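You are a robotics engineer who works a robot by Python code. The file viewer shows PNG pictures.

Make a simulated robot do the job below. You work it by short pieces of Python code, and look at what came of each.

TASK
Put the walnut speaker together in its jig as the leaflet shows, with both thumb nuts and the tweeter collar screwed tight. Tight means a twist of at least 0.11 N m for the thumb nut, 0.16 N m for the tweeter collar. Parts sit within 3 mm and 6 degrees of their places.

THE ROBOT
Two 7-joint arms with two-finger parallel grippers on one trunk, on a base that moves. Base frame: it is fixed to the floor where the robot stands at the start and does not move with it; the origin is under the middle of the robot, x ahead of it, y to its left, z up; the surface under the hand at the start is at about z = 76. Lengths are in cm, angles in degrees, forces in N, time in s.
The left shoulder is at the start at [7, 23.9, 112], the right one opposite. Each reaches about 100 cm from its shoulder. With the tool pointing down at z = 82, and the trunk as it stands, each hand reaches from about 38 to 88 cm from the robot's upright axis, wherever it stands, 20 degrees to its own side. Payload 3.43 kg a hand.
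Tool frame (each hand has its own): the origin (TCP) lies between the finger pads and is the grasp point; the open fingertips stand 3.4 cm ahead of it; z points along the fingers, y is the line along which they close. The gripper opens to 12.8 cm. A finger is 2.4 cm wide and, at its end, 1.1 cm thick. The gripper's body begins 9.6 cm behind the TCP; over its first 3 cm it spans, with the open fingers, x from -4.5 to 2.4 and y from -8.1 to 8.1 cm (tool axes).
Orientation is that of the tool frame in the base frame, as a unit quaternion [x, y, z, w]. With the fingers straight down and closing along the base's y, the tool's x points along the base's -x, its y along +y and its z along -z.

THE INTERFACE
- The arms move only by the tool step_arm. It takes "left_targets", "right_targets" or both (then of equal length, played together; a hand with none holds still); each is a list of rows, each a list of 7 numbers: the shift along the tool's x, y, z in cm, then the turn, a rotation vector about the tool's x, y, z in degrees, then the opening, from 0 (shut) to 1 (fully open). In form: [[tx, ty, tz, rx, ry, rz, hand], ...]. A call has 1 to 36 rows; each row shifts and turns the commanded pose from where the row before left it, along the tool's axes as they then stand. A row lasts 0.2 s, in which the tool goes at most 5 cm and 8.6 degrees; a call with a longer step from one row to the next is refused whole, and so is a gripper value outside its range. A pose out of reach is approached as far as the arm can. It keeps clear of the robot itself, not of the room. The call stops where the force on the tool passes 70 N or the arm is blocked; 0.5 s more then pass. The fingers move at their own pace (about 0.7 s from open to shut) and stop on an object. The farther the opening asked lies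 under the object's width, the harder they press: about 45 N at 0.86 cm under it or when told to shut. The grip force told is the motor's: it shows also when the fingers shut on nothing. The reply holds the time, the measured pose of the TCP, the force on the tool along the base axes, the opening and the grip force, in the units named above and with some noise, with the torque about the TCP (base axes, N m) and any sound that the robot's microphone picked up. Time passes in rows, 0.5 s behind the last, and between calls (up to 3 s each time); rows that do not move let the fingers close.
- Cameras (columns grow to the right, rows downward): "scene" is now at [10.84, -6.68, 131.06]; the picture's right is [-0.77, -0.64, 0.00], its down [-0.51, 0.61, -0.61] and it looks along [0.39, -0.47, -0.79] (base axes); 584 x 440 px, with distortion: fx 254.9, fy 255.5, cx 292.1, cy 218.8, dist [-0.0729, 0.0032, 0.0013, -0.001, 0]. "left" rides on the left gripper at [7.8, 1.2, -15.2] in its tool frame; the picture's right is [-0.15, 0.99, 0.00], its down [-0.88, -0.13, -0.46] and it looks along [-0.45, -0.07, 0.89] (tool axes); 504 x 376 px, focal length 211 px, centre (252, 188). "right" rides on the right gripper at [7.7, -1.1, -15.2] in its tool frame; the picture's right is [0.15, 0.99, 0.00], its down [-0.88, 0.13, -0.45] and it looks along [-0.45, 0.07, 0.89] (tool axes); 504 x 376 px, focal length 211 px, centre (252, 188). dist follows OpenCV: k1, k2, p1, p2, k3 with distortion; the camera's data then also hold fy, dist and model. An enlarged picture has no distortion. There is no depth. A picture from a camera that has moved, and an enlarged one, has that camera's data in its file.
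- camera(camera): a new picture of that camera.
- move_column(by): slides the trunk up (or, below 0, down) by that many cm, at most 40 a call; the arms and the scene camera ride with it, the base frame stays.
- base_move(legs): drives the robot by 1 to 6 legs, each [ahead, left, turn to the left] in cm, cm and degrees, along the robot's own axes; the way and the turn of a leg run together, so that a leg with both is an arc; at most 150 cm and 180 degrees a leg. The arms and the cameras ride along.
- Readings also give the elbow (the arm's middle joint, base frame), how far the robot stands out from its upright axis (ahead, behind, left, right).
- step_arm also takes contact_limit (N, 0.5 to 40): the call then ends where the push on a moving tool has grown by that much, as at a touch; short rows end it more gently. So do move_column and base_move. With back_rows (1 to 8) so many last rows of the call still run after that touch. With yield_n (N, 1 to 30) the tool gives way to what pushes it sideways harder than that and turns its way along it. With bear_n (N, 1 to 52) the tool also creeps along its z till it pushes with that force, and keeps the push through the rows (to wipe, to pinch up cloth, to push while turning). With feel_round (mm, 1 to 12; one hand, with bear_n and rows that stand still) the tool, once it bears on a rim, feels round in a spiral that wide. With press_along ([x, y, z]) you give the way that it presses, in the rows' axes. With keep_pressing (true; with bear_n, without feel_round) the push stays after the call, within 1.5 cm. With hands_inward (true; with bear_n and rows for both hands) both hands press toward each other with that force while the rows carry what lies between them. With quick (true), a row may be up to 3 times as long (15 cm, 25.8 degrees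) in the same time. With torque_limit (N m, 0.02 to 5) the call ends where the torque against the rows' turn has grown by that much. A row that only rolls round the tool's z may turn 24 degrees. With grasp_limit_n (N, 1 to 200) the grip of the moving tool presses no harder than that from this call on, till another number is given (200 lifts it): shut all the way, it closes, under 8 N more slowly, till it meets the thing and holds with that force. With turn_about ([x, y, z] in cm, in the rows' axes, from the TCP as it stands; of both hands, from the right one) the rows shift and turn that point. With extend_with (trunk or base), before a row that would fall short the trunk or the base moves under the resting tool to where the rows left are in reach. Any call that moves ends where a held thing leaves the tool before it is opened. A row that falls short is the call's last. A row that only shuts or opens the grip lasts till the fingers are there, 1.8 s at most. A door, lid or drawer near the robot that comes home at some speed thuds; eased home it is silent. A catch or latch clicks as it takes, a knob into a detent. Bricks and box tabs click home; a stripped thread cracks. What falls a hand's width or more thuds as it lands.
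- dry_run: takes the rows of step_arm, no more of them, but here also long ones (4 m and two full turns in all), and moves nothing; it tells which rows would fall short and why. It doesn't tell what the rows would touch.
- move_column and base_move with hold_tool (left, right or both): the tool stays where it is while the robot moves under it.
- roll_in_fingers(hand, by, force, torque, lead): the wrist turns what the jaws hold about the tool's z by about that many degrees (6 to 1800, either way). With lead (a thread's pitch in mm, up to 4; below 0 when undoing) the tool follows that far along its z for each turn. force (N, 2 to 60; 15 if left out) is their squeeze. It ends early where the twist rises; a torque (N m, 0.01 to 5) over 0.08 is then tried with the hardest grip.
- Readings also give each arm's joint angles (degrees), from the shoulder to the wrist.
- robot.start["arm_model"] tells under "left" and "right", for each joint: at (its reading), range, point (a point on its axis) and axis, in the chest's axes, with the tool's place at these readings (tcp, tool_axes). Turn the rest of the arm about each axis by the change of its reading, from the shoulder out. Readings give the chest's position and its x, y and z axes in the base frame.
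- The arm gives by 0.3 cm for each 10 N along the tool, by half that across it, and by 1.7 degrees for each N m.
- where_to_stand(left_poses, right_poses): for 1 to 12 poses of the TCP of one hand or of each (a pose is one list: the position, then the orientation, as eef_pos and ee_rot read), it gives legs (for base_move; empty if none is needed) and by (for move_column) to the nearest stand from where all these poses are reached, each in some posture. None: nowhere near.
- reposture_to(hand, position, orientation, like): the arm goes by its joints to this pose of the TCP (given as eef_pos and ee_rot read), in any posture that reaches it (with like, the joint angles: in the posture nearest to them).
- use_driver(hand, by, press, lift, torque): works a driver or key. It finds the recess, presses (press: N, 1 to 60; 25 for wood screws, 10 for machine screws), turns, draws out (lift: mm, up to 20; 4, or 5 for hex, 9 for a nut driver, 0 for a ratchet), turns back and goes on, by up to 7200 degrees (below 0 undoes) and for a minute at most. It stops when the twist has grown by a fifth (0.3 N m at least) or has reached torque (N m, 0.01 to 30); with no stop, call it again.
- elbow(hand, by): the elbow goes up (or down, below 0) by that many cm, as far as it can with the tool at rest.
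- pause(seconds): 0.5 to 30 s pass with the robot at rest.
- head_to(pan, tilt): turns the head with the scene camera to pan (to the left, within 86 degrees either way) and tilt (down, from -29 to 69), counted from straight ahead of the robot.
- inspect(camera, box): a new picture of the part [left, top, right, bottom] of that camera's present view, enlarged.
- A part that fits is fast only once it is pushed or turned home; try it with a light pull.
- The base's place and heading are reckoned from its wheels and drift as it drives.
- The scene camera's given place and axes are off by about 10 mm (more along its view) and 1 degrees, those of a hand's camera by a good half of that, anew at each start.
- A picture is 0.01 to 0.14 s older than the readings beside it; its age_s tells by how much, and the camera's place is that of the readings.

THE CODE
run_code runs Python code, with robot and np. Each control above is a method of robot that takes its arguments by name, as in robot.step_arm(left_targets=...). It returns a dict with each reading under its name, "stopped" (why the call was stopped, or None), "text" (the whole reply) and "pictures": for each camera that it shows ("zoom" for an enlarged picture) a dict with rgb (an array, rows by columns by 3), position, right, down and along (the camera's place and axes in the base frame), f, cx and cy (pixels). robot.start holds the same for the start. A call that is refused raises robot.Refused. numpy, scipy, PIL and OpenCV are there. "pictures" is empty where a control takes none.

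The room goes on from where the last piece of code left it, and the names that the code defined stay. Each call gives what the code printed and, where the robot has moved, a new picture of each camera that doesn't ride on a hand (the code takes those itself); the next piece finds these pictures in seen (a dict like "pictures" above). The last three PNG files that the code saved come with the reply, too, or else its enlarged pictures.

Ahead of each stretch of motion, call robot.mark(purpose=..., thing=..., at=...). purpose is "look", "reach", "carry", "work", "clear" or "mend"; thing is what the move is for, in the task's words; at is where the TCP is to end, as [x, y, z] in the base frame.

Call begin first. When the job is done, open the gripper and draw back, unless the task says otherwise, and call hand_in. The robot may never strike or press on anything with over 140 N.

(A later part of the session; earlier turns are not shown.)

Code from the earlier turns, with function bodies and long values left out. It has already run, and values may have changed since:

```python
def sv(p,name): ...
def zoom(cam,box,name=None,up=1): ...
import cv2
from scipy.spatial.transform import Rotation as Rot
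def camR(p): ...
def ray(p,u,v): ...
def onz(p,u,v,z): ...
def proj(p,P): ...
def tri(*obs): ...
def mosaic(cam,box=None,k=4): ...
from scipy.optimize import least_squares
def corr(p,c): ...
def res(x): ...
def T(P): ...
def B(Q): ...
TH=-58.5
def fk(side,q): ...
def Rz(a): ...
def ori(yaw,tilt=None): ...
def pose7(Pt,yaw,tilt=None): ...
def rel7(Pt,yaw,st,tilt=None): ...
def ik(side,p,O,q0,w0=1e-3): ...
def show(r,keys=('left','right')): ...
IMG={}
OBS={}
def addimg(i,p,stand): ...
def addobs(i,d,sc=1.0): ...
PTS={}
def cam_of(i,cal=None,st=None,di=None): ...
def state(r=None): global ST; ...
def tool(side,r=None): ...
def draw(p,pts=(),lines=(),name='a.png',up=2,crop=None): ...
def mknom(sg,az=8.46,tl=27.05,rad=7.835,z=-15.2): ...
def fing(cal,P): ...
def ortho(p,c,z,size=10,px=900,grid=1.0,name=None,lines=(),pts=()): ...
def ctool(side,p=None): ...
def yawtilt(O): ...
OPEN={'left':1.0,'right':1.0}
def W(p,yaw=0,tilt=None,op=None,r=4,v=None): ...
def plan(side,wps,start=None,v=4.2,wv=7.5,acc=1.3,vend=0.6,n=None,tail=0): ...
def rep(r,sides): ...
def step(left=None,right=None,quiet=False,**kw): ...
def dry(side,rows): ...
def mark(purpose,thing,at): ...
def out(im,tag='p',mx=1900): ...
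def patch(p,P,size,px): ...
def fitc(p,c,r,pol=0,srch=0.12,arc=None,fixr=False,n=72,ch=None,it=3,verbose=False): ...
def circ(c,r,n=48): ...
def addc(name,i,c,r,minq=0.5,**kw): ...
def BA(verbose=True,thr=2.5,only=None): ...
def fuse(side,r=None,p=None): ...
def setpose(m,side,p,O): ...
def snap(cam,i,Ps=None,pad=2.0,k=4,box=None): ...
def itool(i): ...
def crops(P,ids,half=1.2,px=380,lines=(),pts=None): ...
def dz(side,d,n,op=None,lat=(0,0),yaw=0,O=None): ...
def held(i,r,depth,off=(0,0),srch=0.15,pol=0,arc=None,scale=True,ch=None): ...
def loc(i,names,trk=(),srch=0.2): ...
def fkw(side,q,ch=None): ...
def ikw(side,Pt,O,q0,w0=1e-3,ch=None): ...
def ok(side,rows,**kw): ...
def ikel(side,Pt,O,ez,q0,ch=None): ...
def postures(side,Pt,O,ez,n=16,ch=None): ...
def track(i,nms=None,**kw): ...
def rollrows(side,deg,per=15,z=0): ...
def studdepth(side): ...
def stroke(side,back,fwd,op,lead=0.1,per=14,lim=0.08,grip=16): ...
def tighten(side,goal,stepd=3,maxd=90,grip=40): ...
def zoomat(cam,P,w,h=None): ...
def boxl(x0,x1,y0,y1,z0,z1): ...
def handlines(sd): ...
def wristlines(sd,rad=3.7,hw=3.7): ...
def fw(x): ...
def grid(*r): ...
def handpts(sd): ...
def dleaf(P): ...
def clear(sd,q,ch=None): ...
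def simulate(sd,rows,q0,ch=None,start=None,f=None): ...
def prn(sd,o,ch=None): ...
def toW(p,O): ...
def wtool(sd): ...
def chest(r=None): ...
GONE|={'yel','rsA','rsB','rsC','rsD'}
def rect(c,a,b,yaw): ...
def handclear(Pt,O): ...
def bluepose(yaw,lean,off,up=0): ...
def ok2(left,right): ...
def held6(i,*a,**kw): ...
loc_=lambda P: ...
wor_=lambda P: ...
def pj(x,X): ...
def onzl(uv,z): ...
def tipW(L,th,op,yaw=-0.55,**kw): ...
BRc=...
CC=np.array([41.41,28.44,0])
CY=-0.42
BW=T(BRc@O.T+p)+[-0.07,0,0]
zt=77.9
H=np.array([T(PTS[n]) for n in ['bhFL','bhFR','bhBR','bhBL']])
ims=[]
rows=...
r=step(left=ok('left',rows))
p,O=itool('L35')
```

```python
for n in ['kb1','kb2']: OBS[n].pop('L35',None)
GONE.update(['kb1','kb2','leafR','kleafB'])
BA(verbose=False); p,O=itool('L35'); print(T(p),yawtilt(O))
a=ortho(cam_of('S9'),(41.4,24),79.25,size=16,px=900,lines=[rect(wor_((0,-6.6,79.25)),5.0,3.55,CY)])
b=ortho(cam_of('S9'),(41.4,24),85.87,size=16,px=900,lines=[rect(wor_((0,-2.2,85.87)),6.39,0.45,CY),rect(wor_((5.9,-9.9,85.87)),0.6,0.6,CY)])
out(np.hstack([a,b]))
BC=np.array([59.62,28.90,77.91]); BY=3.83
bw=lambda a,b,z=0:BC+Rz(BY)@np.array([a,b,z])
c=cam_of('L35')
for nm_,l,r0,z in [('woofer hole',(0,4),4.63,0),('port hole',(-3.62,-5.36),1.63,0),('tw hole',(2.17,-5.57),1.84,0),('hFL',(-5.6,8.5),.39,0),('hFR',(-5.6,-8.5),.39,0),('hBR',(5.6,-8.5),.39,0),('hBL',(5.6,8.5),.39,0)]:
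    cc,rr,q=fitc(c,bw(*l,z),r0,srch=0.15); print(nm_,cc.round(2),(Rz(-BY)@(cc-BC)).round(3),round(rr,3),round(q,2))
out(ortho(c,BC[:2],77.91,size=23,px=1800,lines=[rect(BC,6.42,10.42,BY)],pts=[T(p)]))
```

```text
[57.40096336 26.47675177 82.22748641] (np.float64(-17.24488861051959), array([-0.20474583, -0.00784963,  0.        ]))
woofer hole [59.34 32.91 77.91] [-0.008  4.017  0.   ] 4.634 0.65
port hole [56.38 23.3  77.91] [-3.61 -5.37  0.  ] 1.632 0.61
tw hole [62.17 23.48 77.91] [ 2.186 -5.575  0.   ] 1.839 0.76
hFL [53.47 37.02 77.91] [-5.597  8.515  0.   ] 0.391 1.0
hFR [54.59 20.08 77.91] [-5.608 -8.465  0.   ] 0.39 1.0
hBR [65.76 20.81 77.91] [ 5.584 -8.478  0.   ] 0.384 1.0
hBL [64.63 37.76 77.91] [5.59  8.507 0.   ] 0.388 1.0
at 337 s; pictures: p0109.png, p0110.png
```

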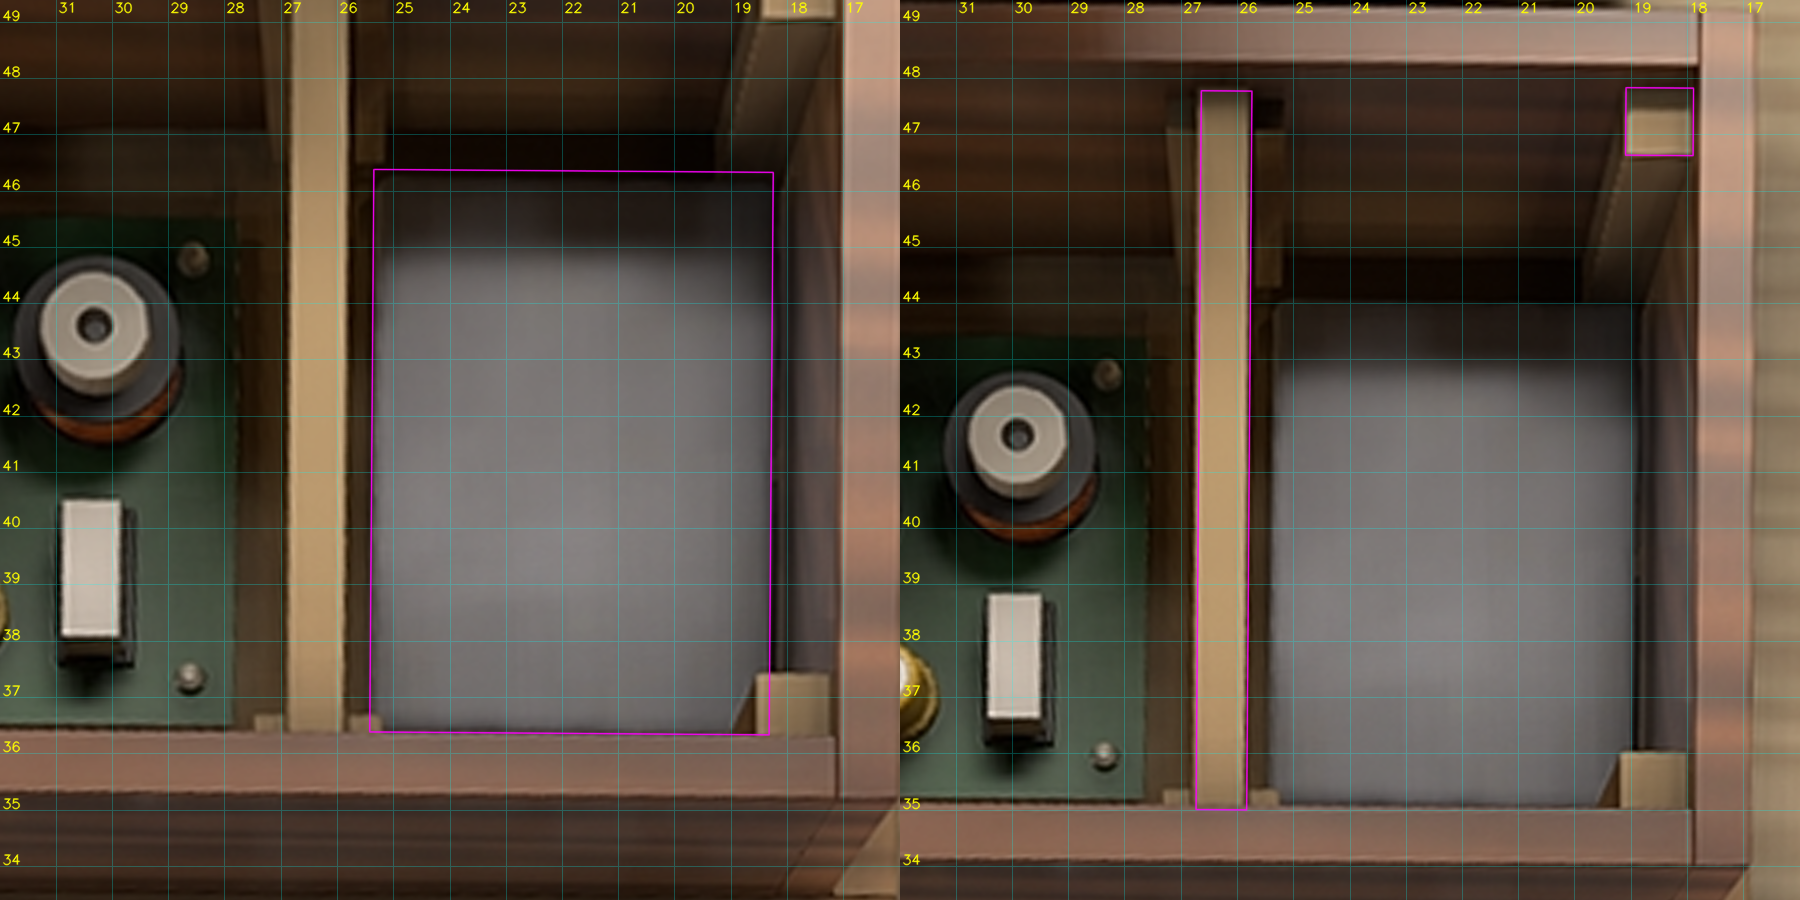

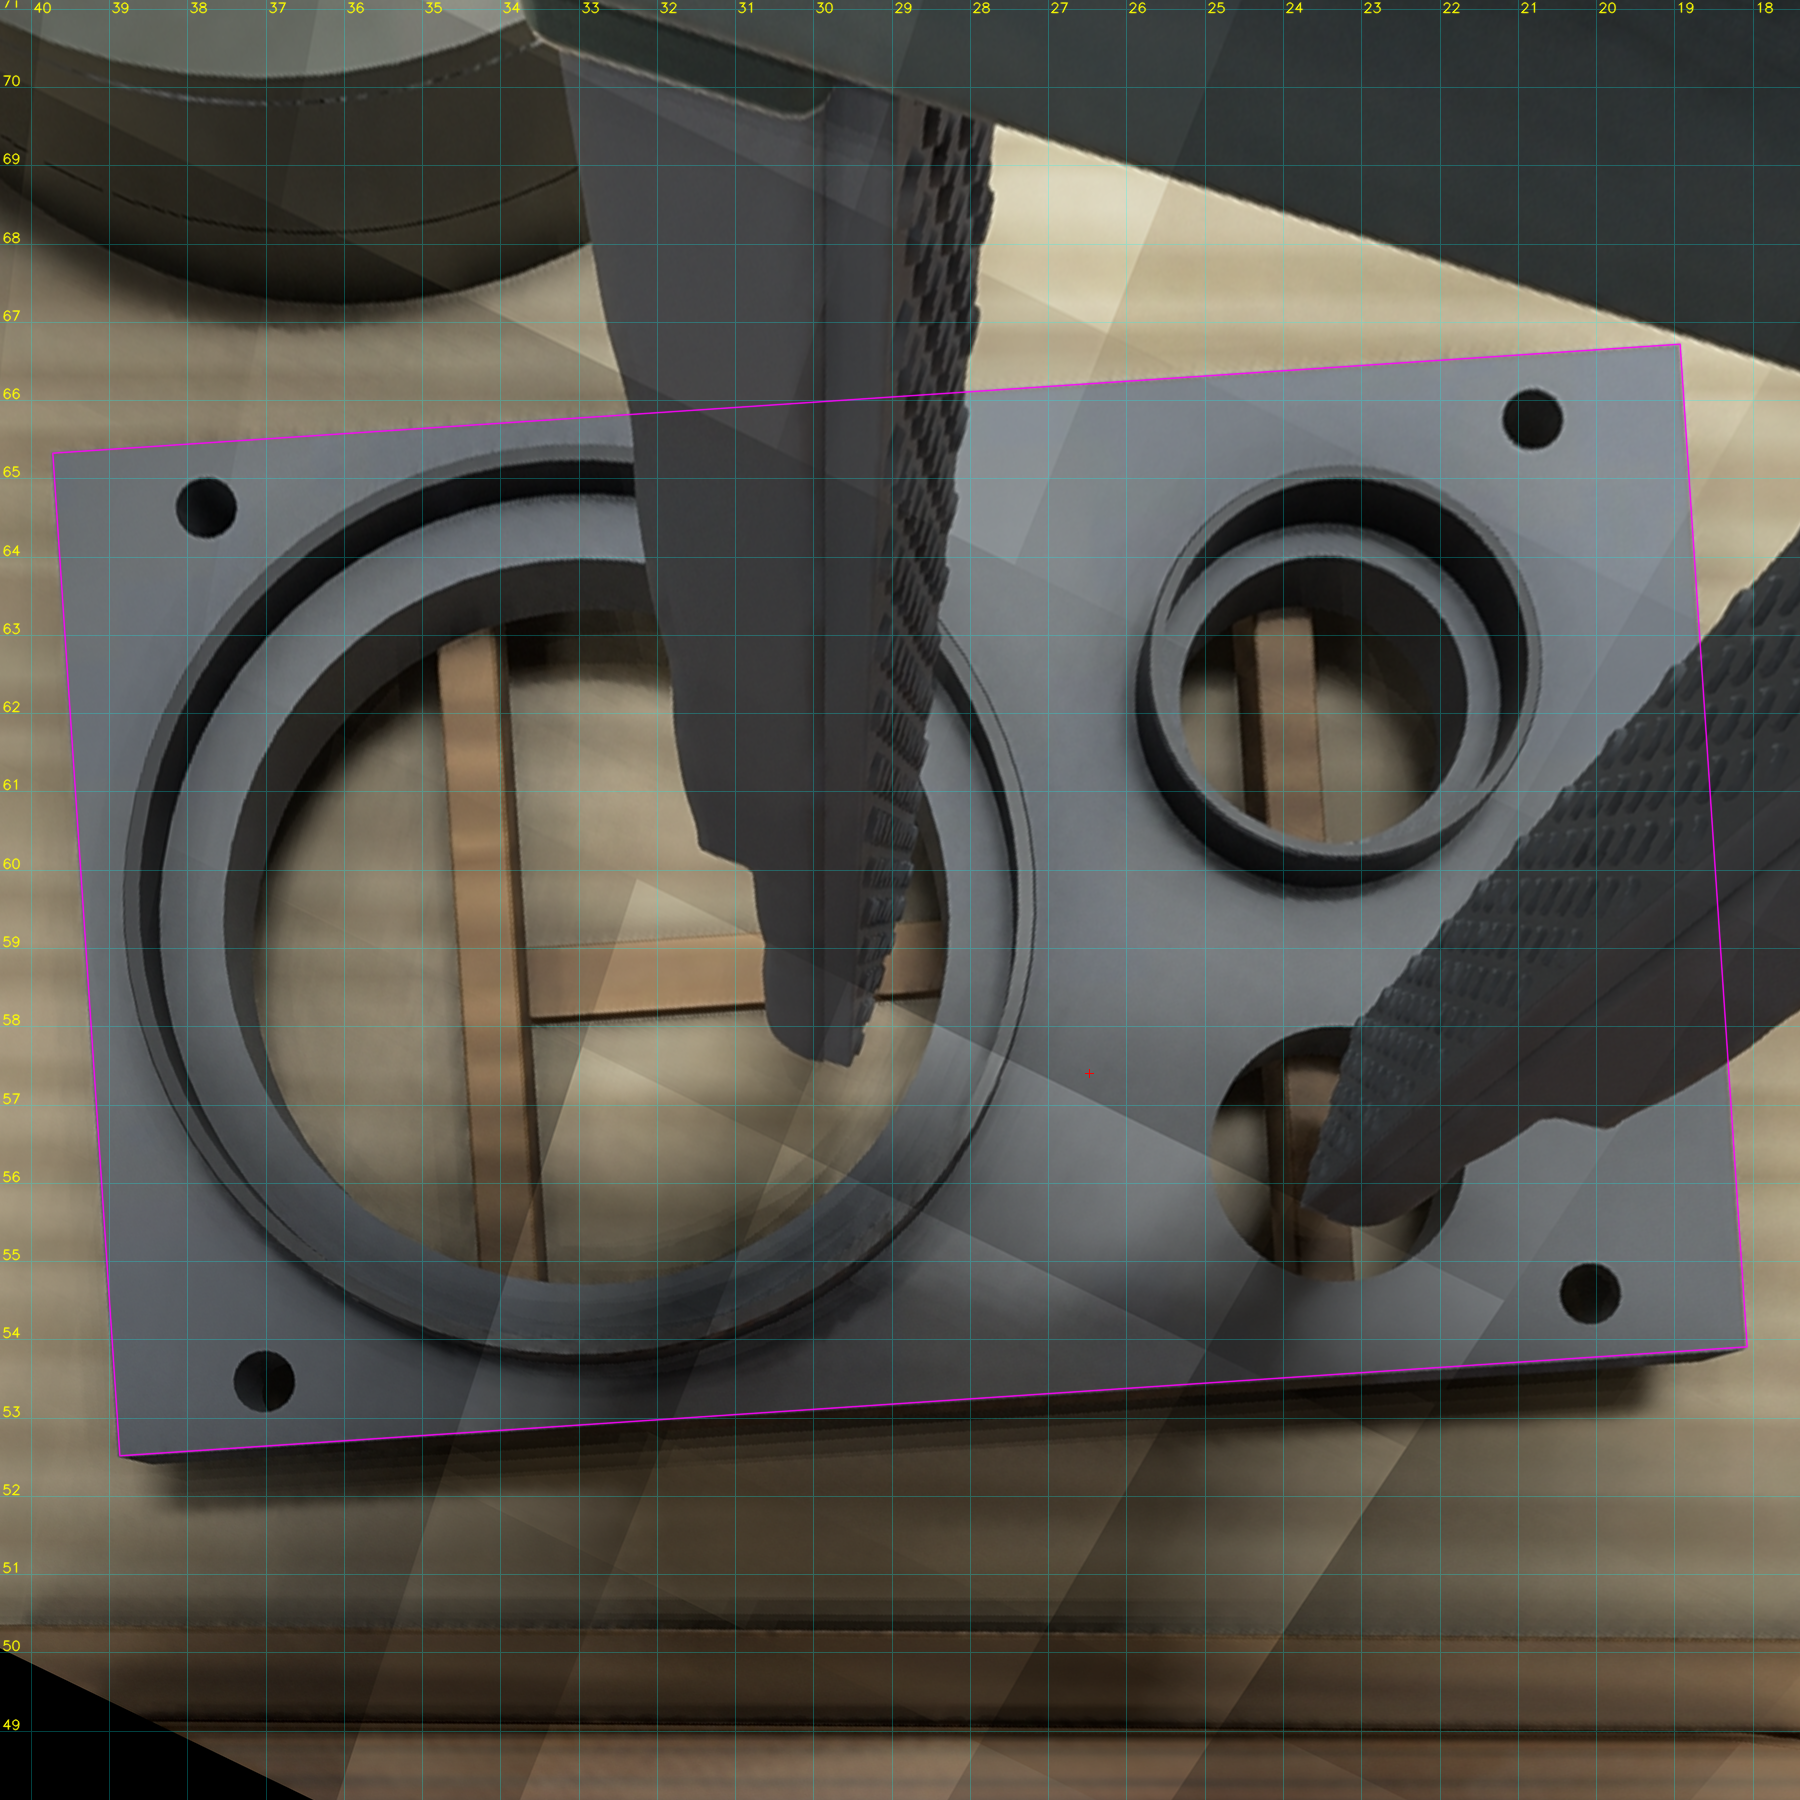

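```python
r=step(left=dz('left',1.72,4,lat=(-0.04,0.03),O=itool('L35')[1]),contact_limit=5)
if not r['stopped']:
    r=step(left=[[0]*7],grasp_limit_n=45)
GONE.update(['bhBL','bhBR','bhFR','bhFL','bBR','bBL'])
snap('left','L36'); print(track('L36',['k4','dome'])); BA(verbose=False)
def rigid(L,Pw):
    L=np.array(L,float)[:,:2]; Pw=np.array(Pw)[:,:2]; a=L-L.mean(0); b=Pw-Pw.mean(0)
    th=np.arctan2((a[:,0]*b[:,1]-a[:,1]*b[:,0]).sum(),(a*b).sum()); M=Rz(np.degrees(th))[:2,:2]
    return Pw.mean(0)-M@L.mean(0),np.degrees(th),np.sqrt((b*b).sum()/(a*a).sum()),(b-a@M.T).round(2)
HL=[(-5.6,8.5),(-5.6,-8.5),(5.6,-8.5),(5.6,8.5)]
def bafpose(i,C,yaw,srch=0.3,use=range(4)):
    c=cam_of(i); Ls=[];Ps=[]
    for k in use:
        cc,rr,q=fitc(c,C+Rz(yaw)@np.array([*HL[k],0]),0.39,srch=srch); print('  hole',k,cc.round(3),round(rr,3),round(q,2))
        if q>0.7 and abs(rr-0.39)<0.04: Ls.append(HL[k]); Ps.append(cc)
    o=rigid(Ls,Ps); print(' centre',o[0].round(3),'yaw %.2f scale %.4f'%(o[1],o[2]),o[3].tolist()); return np.r_[o[0],C[2]],o[1]
bafpose('L35',BC,BY); BC36,BY36=bafpose('L36',BC,BY); p,O=itool('L36'); print(T(p),yawtilt(O))
out(IMG['L36'])
```

```text
t 338.6 stopped: None ["left joints allow a turn about the tool's z of: [70.0, -320.0]"] chest z 135.66
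  left [57.71 26.51 80.5 ] yaw -17.44 tilt [-0.21 -0.1 ] eef [57.71 26.37 80.52] F [ 0.6  0.4 -0.7] M [-0.01  0.03  0.  ] op 5.58 g 0.1 q [71, 14, -115, 94, -113, 63, -106] elb [ 55.  56. 121.]
t 339.6 stopped: None ["left joints allow a turn about the tool's z of: [70.0, -320.0]"] chest z 135.66
  left [57.72 26.42 80.39] yaw -17.78 tilt [-0.13  0.04] eef [57.7  26.37 80.51] F [ 0.3 -0.1 -0.2] M [-0.03 -0.02  0.01] op 4.33 g 45.1 q [71, 14, -115, 94, -113, 63, -107] elb [ 55.  56. 121.]
[]
  hole 0 [53.467 37.022 77.91 ] 0.391 1.0
  hole 1 [54.59  20.079 77.91 ] 0.389 1.0
  hole 2 [65.759 20.814 77.91 ] 0.385 1.0
  hole 3 [64.629 37.761 77.91 ] 0.388 1.0
 centre [59.611 28.919] yaw 3.80 scale 0.9990 [[0.01, -0.01], [0.0, 0.01], [-0.0, 0.01], [-0.01, -0.01]]
  hole 0 [53.588 37.058 77.91 ] 0.391 1.0
  hole 1 [54.564 20.139 77.91 ] 0.388 1.0
  hole 2 [65.706 20.781 77.91 ] 0.39 0.42
  hole 3 [64.743 37.705 77.91 ] 0.388 1.0
 centre [59.658 28.912] yaw 3.30 scale 0.9972 [[0.01, -0.02], [0.01, 0.03], [-0.02, -0.02]]
[57.40482209 26.49784575 80.4517227 ] (np.float64(-17.627883675159698), array([-0.11943647, -0.00176734,  0.        ]))
at 340 s; pictures: scene, p0111.png
```

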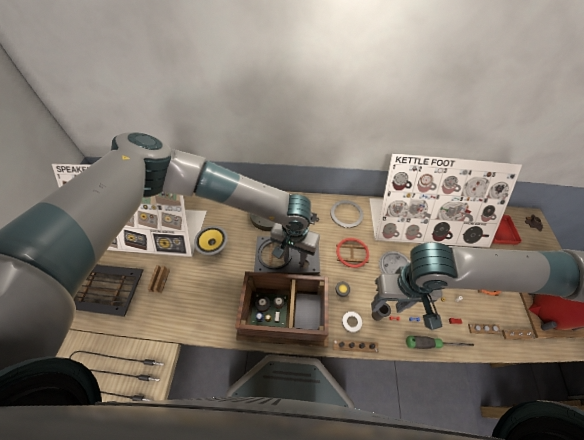

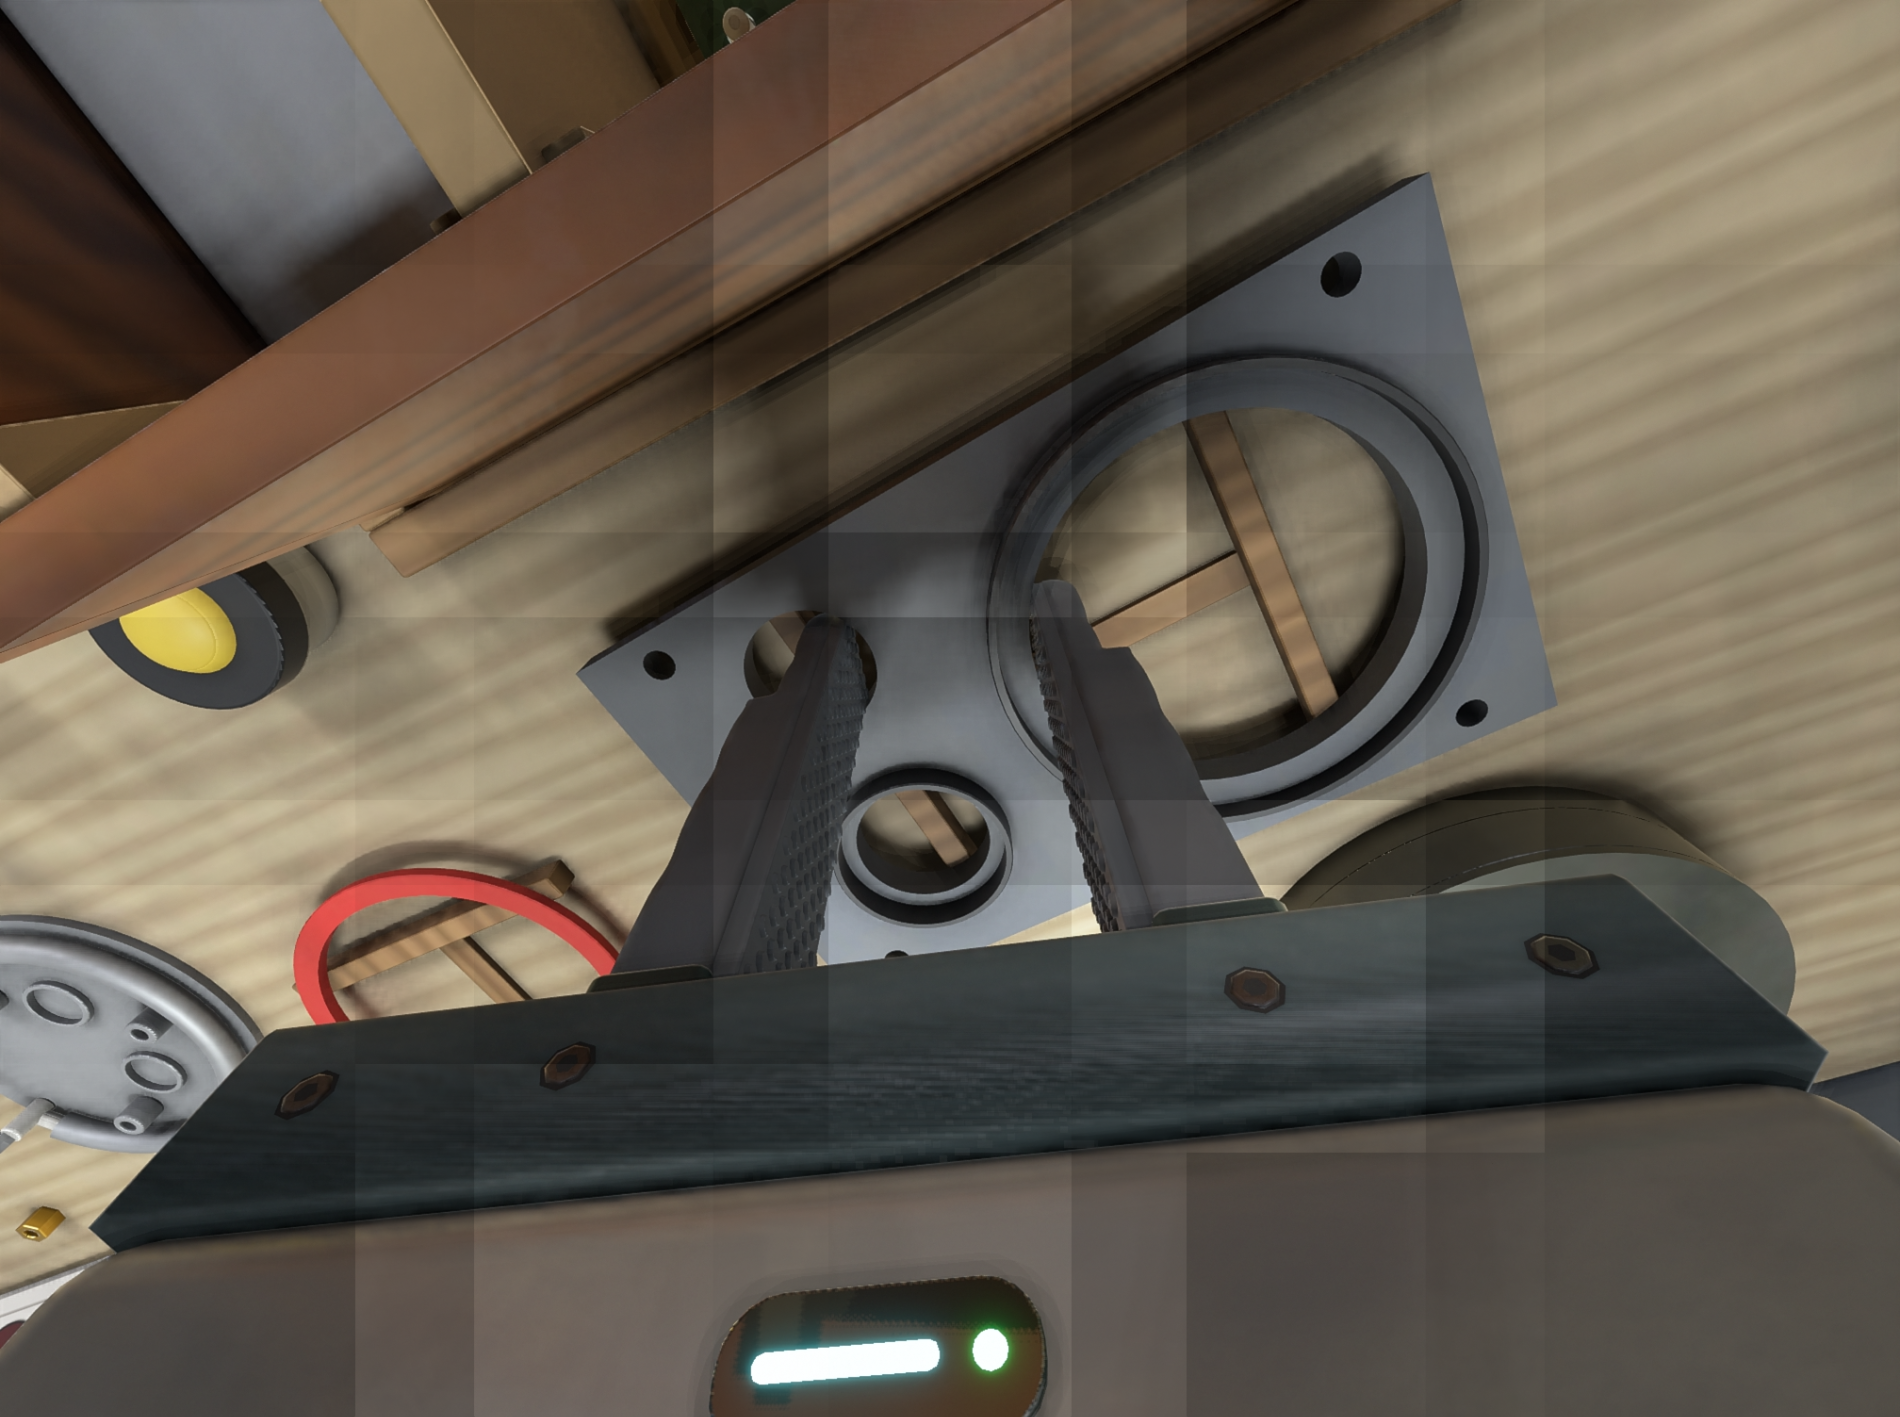

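```python
def partW(C,yaw,tilt=(0,0,0)): return B(C),Rz(TH)@Rot.from_rotvec(np.radians(tilt)).as_matrix()@Rz(yaw)
def inhand(i,C,yaw,tilt=(0,0,0)):
    p,O=itool(i); q,Q=partW(C,yaw,tilt); return O.T@(q-p),O.T@Q
def WP(G,C,yaw,**kw):
    q,Q=partW(C,yaw); O=Q@G[1].T; return W(T(q-O@G[0]),O,**kw)
def partat(i,G):
    p,O=itool(i); Q=Rz(-TH)@O@G[1]; rv=np.degrees(Rot.from_matrix(Q).as_rotvec()); return T(p+O@G[0]),rv
c=cam_of('L36'); o=T(c['position']); Cb=o+(BC36-o)/0.9972; print(Cb)
GB=inhand('L36',Cb,BY36)
wps=[WP(GB,Cb+[0,0,3],3.3,r=2,v=2),WP(GB,[59.0,28.9,90.5],1.5,r=3.5),WP(GB,[44,28.5,90],CY,r=2.5),WP(GB,[CC[0],CC[1],88.35],CY)]
print([T(w['p']).round(2) for w in wps])
rows=ok('left',plan('left',wps,start=itool('L36'),v=3.5))
prn('left',simulate('left',rows,r['left_joint angles']))
```

```text
[59.68388676 28.90949819 77.86029662]
[array([57.4 , 26.5 , 83.45]), array([56.65, 26.56, 93.09]), array([41.57, 26.24, 92.59]), array([38.98, 26.18, 90.94])]
[57.2 26.7 82.2] [72, 15, -115, 96, -112, 64, -106] 0.0 [ 55.  57. 122.] [27.8 19.1 26.3 26.8]
[57.1 26.7 84.2] [74, 15, -114, 98, -111, 65, -105] 0.0 [ 55.  57. 123.] [28.1 19.8 26.4 26.9]
[56.9 26.7 87. ] [76, 16, -113, 102, -110, 67, -105] 0.0 [ 56.  58. 125.] [28.6 21.  26.6 27.1]
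[56.6 26.8 90.5] [79, 17, -112, 105, -108, 69, -104] 0.0 [ 56.  58. 127.] [29.3 22.7 26.9 27.4]
[54.5 26.8 93.1] [81, 18, -111, 111, -107, 71, -101] 0.0 [ 56.  59. 128.] [30.5 24.1 28.9 29.4]
[51.1 26.7 93.2] [81, 17, -111, 116, -110, 73, -95] 0.0 [ 56.  58. 128.] [31.9 24.1 32.4 32.9]
[47.6 26.6 93.1] [80, 16, -112, 121, -112, 74, -90] 0.0 [ 56.  58. 127.] [33.4 24.1 35.8 36.4]
[44.2 26.5 93. ] [78, 15, -113, 125, -115, 76, -84] 0.0 [ 56.  57. 126.] [35.1 24.  39.3 39.8]
[41.3 26.5 92.6] [77, 14, -114, 128, -118, 78, -80] 0.0 [ 56.  56. 125.] [36.3 23.9 42.1 42.6]
[39.6 26.4 91.8] [75, 13, -115, 130, -120, 79, -77] 0.0 [ 56.  55. 123.] [36.8 23.7 43.8 44.4]
[38.7 26.4 91.2] [74, 12, -115, 130, -121, 79, -76] 0.0 [ 55.  55. 123.] [37.1 23.5 44.7 45.3]
at 340 s; pictures: scene
```

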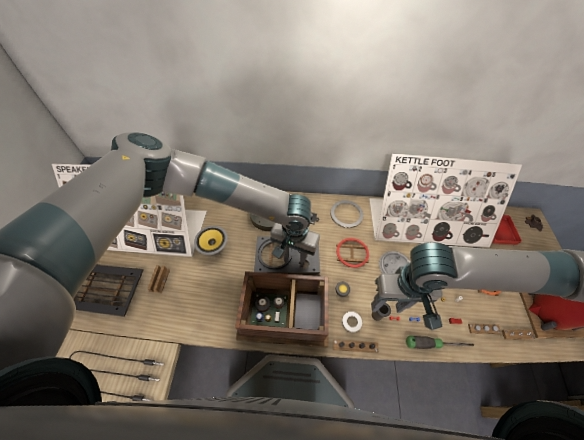

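```python
mark('carry','baffle',(38.98,26.18,89.45))
r=step(left=rows)
snap('left','L37'); snap('scene','S10',box=[200,200,400,365]); snap('right','R23')
for i in ['L37','S10','R23']: print(track(i,srch=0.4))
BA(only=['L37','S10','R23']); p,O=itool('L37'); print(T(p),yawtilt(O)); C,rv=partat('L37',GB); print(C,rv)
bafpose('L37',C,rv[2]); bafpose('S10',C,rv[2]); bafpose('R23',C,rv[2]); out(IMG['L37']); out(IMG['S10'])
```

```text
t 342.2 stopped: None ["left joints allow a turn about the tool's z of: [120.0, -270.0]"] chest z 135.5
  left [39.44 26.01 90.9 ] yaw -21.21 tilt [-0.13 -0.  ] eef [39.48 26.01 90.97] F [ 0.3 -0.2 -1.4] M [-0.02  0.03 -0.02] op 4.33 g 44.9 q [75, 12, -116, 130, -121, 78, -75] elb [ 56.  54. 123.]
[('ps1', 0.97, 0.05, -0.09)]
[('conn', 0.95, 0.09, 0.04), ('k2', 0.99, 0.05, -0.0), ('ps1', 1.0, 0.01, -0.02), ('ps2', 0.96, 0.06, -0.02), ('dome', 0.99, 0.0, 0.02)]
[('jsR', 0.99, 0.07, -0.0), ('ps2', 1.0, 0.08, 0.0), ('wh', 0.99, 0.15, 0.04), ('fs1', 0.98, 0.16, -0.01)]
scene [ 0.208 -0.183  1.492 -0.267  0.508 -0.21 ] sd [0.06 0.08 0.06 0.06 0.05 0.04]
left [ 0.053  0.084  0.08  -0.37   0.203  0.294] sd [0.02 0.03 0.05 0.04 0.04 0.04]
right [ 0.294 -0.351 -0.596  0.346 -0.091 -0.125] sd [0.03 0.03 0.05 0.05 0.04 0.04]
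stands {0: array([-0.42, -0.1 , -0.23]), 2: array([ 0.02, -0.1 ,  0.05]), 3: array([-0.21, -0.14,  0.12]), 4: array([-0.19,  0.15,  0.18])} rms 0.52
L37 1 [-0.03 -0.05 -0.02  0.03 -0.02  0.01] []
S10 5 [ 0.    0.   -0.01 -0.01  0.02  0.01] []
R23 4 [-0.04 -0.02 -0.05  0.01 -0.06  0.04] []
[39.07598909 26.05232254 90.92687016] (np.float64(-21.080471220858854), array([-0.1536599 ,  0.12035114,  0.        ]))
[41.4909537  28.32078694 88.32923518] [-0.03448932  0.11487588 -0.15519578]
  hole 0 [35.909 36.84  88.329] 0.393 1.0
  hole 1 [35.865 19.836 88.329] 0.389 1.0
  hole 2 [47.053 19.819 88.329] 0.392 0.4
  hole 3 [47.098 36.805 88.329] 0.388 1.0
 centre [41.484 28.323] yaw -0.14 scale 0.9998 [[0.0, 0.0], [0.0, -0.0], [-0.01, -0.0]]
  hole 0 [35.948 36.92  88.329] 0.393 1.0
  hole 1 [35.88  19.905 88.329] 0.386 1.0
  hole 2 [47.087 19.862 88.329] 0.386 1.0
  hole 3 [47.152 36.877 88.329] 0.385 1.0
 centre [41.517 28.391] yaw -0.22 scale 1.0008 [[-0.0, 0.01], [-0.0, -0.01], [0.0, -0.01], [0.0, 0.01]]
  hole 0 [35.914 36.836 88.329] 0.39 0.0
  hole 1 [35.88  20.102 88.329] 0.41 0.26
  hole 2 [47.166 20.031 88.329] 0.387 0.99
  hole 3 [47.114 36.806 88.329] 0.39 0.0
code127:9: RuntimeWarning: invalid value encountered in scalar divide
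  return Pw.mean(0)-M@L.mean(0),np.degrees(th),np.sqrt((b*b).sum()/(a*a).sum()),(b-a@M.T).round(2)
 centre [41.566 28.531] yaw 0.00 scale nan [[0.0, 0.0]]
at 342 s; pictures: scene, p0112.png, p0113.png
```

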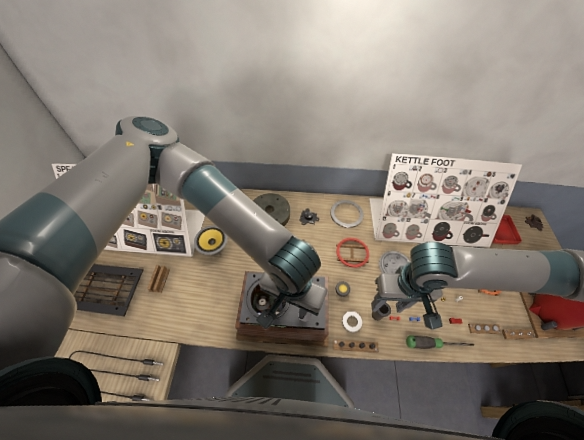

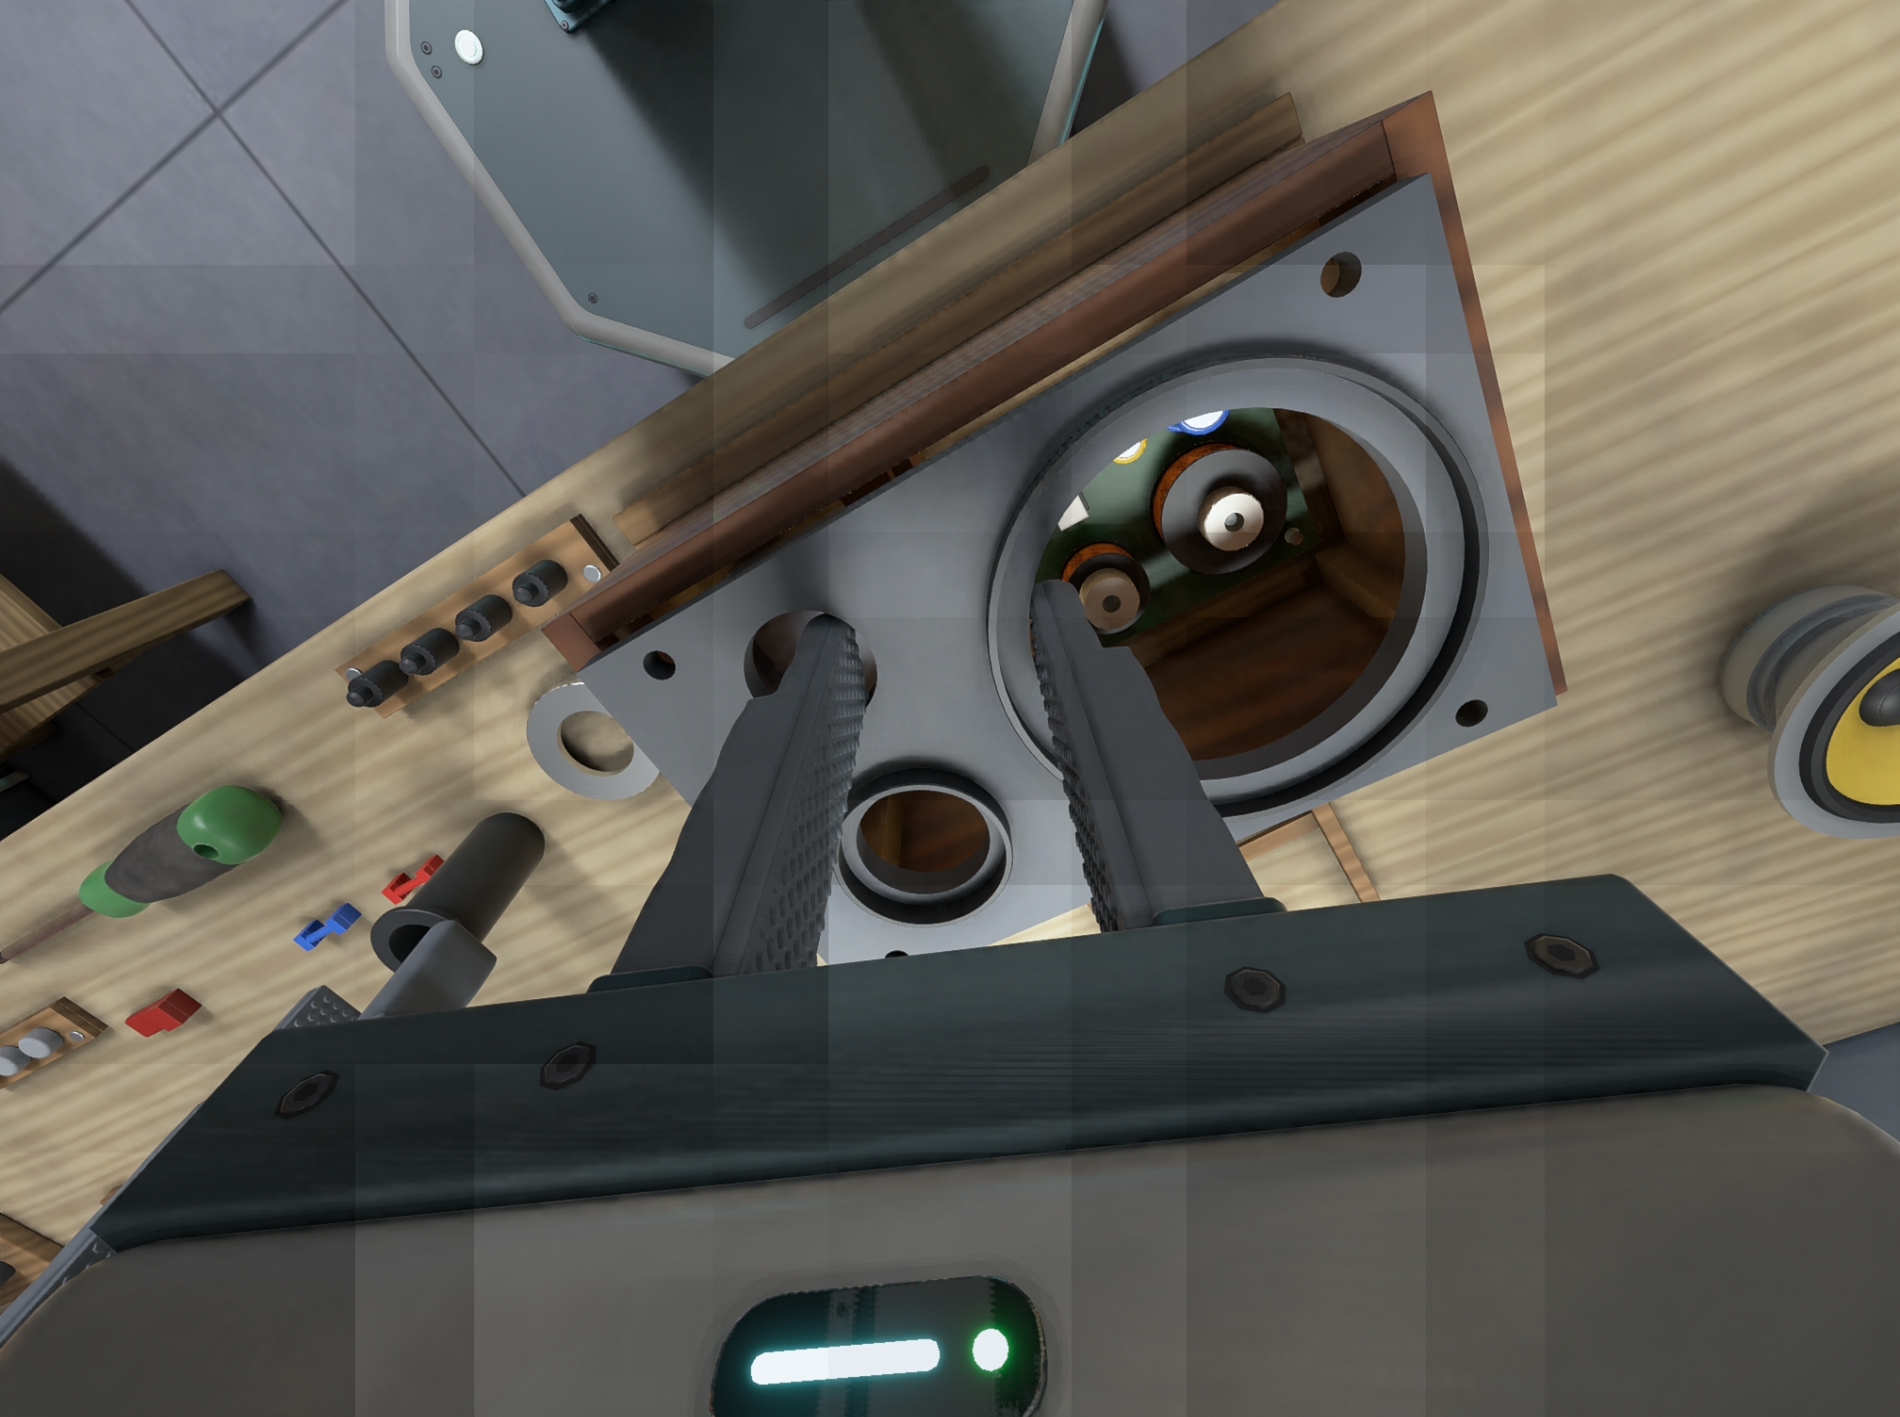

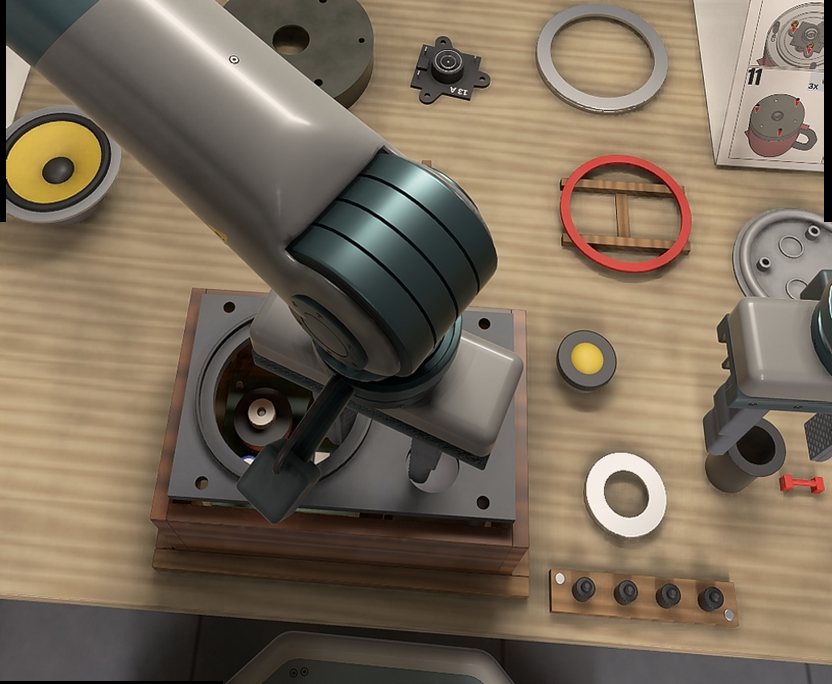

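```python
def fitedges(i,C,yaw,segs,srch=0.2,n=30,show=True):
    "segs: ((a0,b0),(a1,b1)) in the part's frame at height C[2]; returns pose"
    p=cam_of(i); im=p['rgb'].astype(np.float32); C=np.array(C,float)
    for it in range(2):
        sr=srch if it==0 else 0.08; t=np.linspace(-sr,sr,41); A=[];D=[];Wt=[];S_=[]
        for k,(a,b) in enumerate(segs):
            a=np.array([*a,0.]);b=np.array([*b,0.]); L=(a+(b-a)*np.linspace(0,1,n)[:,None])@Rz(yaw).T; e=(L[-1]-L[0]); e/=np.linalg.norm(e); nr=np.array([-e[1],e[0],0]); nr*=np.sign(nr@L.mean(0))
            Q=C+L[:,None,:]+nr*t[None,:,None]; uv=proj(p,B(Q.reshape(-1,3))).reshape(n,41,2).astype(np.float32)-0.5
            S=cv2.remap(im,uv[...,0],uv[...,1],cv2.INTER_CUBIC); S=cv2.GaussianBlur(S,(7,1),1.5); g=np.linalg.norm(np.gradient(S,axis=1),axis=2)
            j=np.clip(g[:,1:-1].argmax(1)+1,1,39); ii=np.arange(n); g0,g1,g2=g[ii,j-1],g[ii,j],g[ii,j+1]
            D+=list(t[j]+np.clip(0.5*(g0-g2)/(g0-2*g1+g2-1e-9),-1,1)*(t[1]-t[0])); Wt+=list(np.clip(g1/(np.percentile(g1,75)+1e-9),0,1)*((j>1)&(j<39))); S_+=[k]*n
            A+=[[nr[0],nr[1],np.radians(1)*(l[0]*nr[1]-l[1]*nr[0])] for l in L]
        A,D,Wt,S_=map(np.array,(A,D,Wt,S_))
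        x=least_squares(lambda x:np.r_[(A@x-D)*Wt,1e-3*x],np.zeros(3),loss='soft_l1',f_scale=0.02).x; C[:2]+=x[:2]; yaw+=x[2]
    e=D-A@x
    if show: print(i,'centre',C.round(3),'yaw %.2f'%yaw,'res',[(round(float(np.median(e[S_==k])),3),round(float(np.std(e[S_==k])),2)) for k in range(len(segs))])
    return C,yaw
C0=[CC[0],CC[1],86.87]
F_o=((-7.5,-11),(-7.5,11)); F_i=((-6.5,-10),(-6.5,10)); L_o=((-7,11.5),(6,11.5)); R_o=((-7.3,-11.5),(-6,-11.5)); R_oo=((-7,-11.5),(7,-11.5))
fitedges('L32',C0,CY,[F_o,F_i,L_o,R_oo,((-6,10.5),(6,10.5)),((-6,-10.5),(6,-10.5)),((6.5,2),(6.5,10)),((7.5,2),(7.5,10))])
fitedges('L34',C0,CY,[F_o,F_i,L_o,R_oo,((-6,10.5),(6,10.5)),((-6,-10.5),(6,-10.5)),((6.5,2),(6.5,10)),((7.5,2),(7.5,10))])
fitedges('S9',C0,CY,[F_o,F_i,L_o,R_oo,((-6,10.5),(6,10.5)),((-6,-10.5),(6,-10.5)),((6.5,-10),(6.5,10)),((7.5,-10),(7.5,10))])
fitedges('S10',C0,CY,[F_o,F_i,L_o,R_oo])
fitedges('L37',C0,CY,[F_o,F_i,L_o,R_o])
out(ortho(cam_of('L37'),CC[:2],86.87,size=25,px=1800,lines=[rect(C0,6.5,10.5,CY),rect(C0,7.5,11.5,CY)]))
```

```text
L32 centre [41.413 28.442 86.87 ] yaw -0.43 res [(0.025, 0.02), (-0.012, 0.02), (-0.017, 0.01), (-0.022, 0.02), (0.003, 0.01), (0.005, 0.01), (0.015, 0.01), (-0.008, 0.01)]
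L34 centre [41.42  28.441 86.87 ] yaw -0.40 res [(0.005, 0.01), (0.008, 0.02), (-0.01, 0.01), (-0.012, 0.01), (0.01, 0.01), (0.009, 0.01), (0.013, 0.0), (-0.011, 0.01)]
S9 centre [41.421 28.449 86.87 ] yaw -0.35 res [(-0.016, 0.01), (0.022, 0.02), (-0.024, 0.02), (-0.044, 0.03), (0.026, 0.01), (0.024, 0.01), (0.021, 0.02), (-0.012, 0.02)]
S10 centre [41.424 28.461 86.87 ] yaw -0.35 res [(0.01, 0.02), (0.011, 0.04), (-0.006, 0.01), (-0.03, 0.04)]
L37 centre [41.384 28.354 86.87 ] yaw -0.50 res [(-0.006, 0.01), (0.01, 0.02), (-0.023, 0.01), (-0.066, 0.02)]
at 342 s; pictures: p0114.png
```

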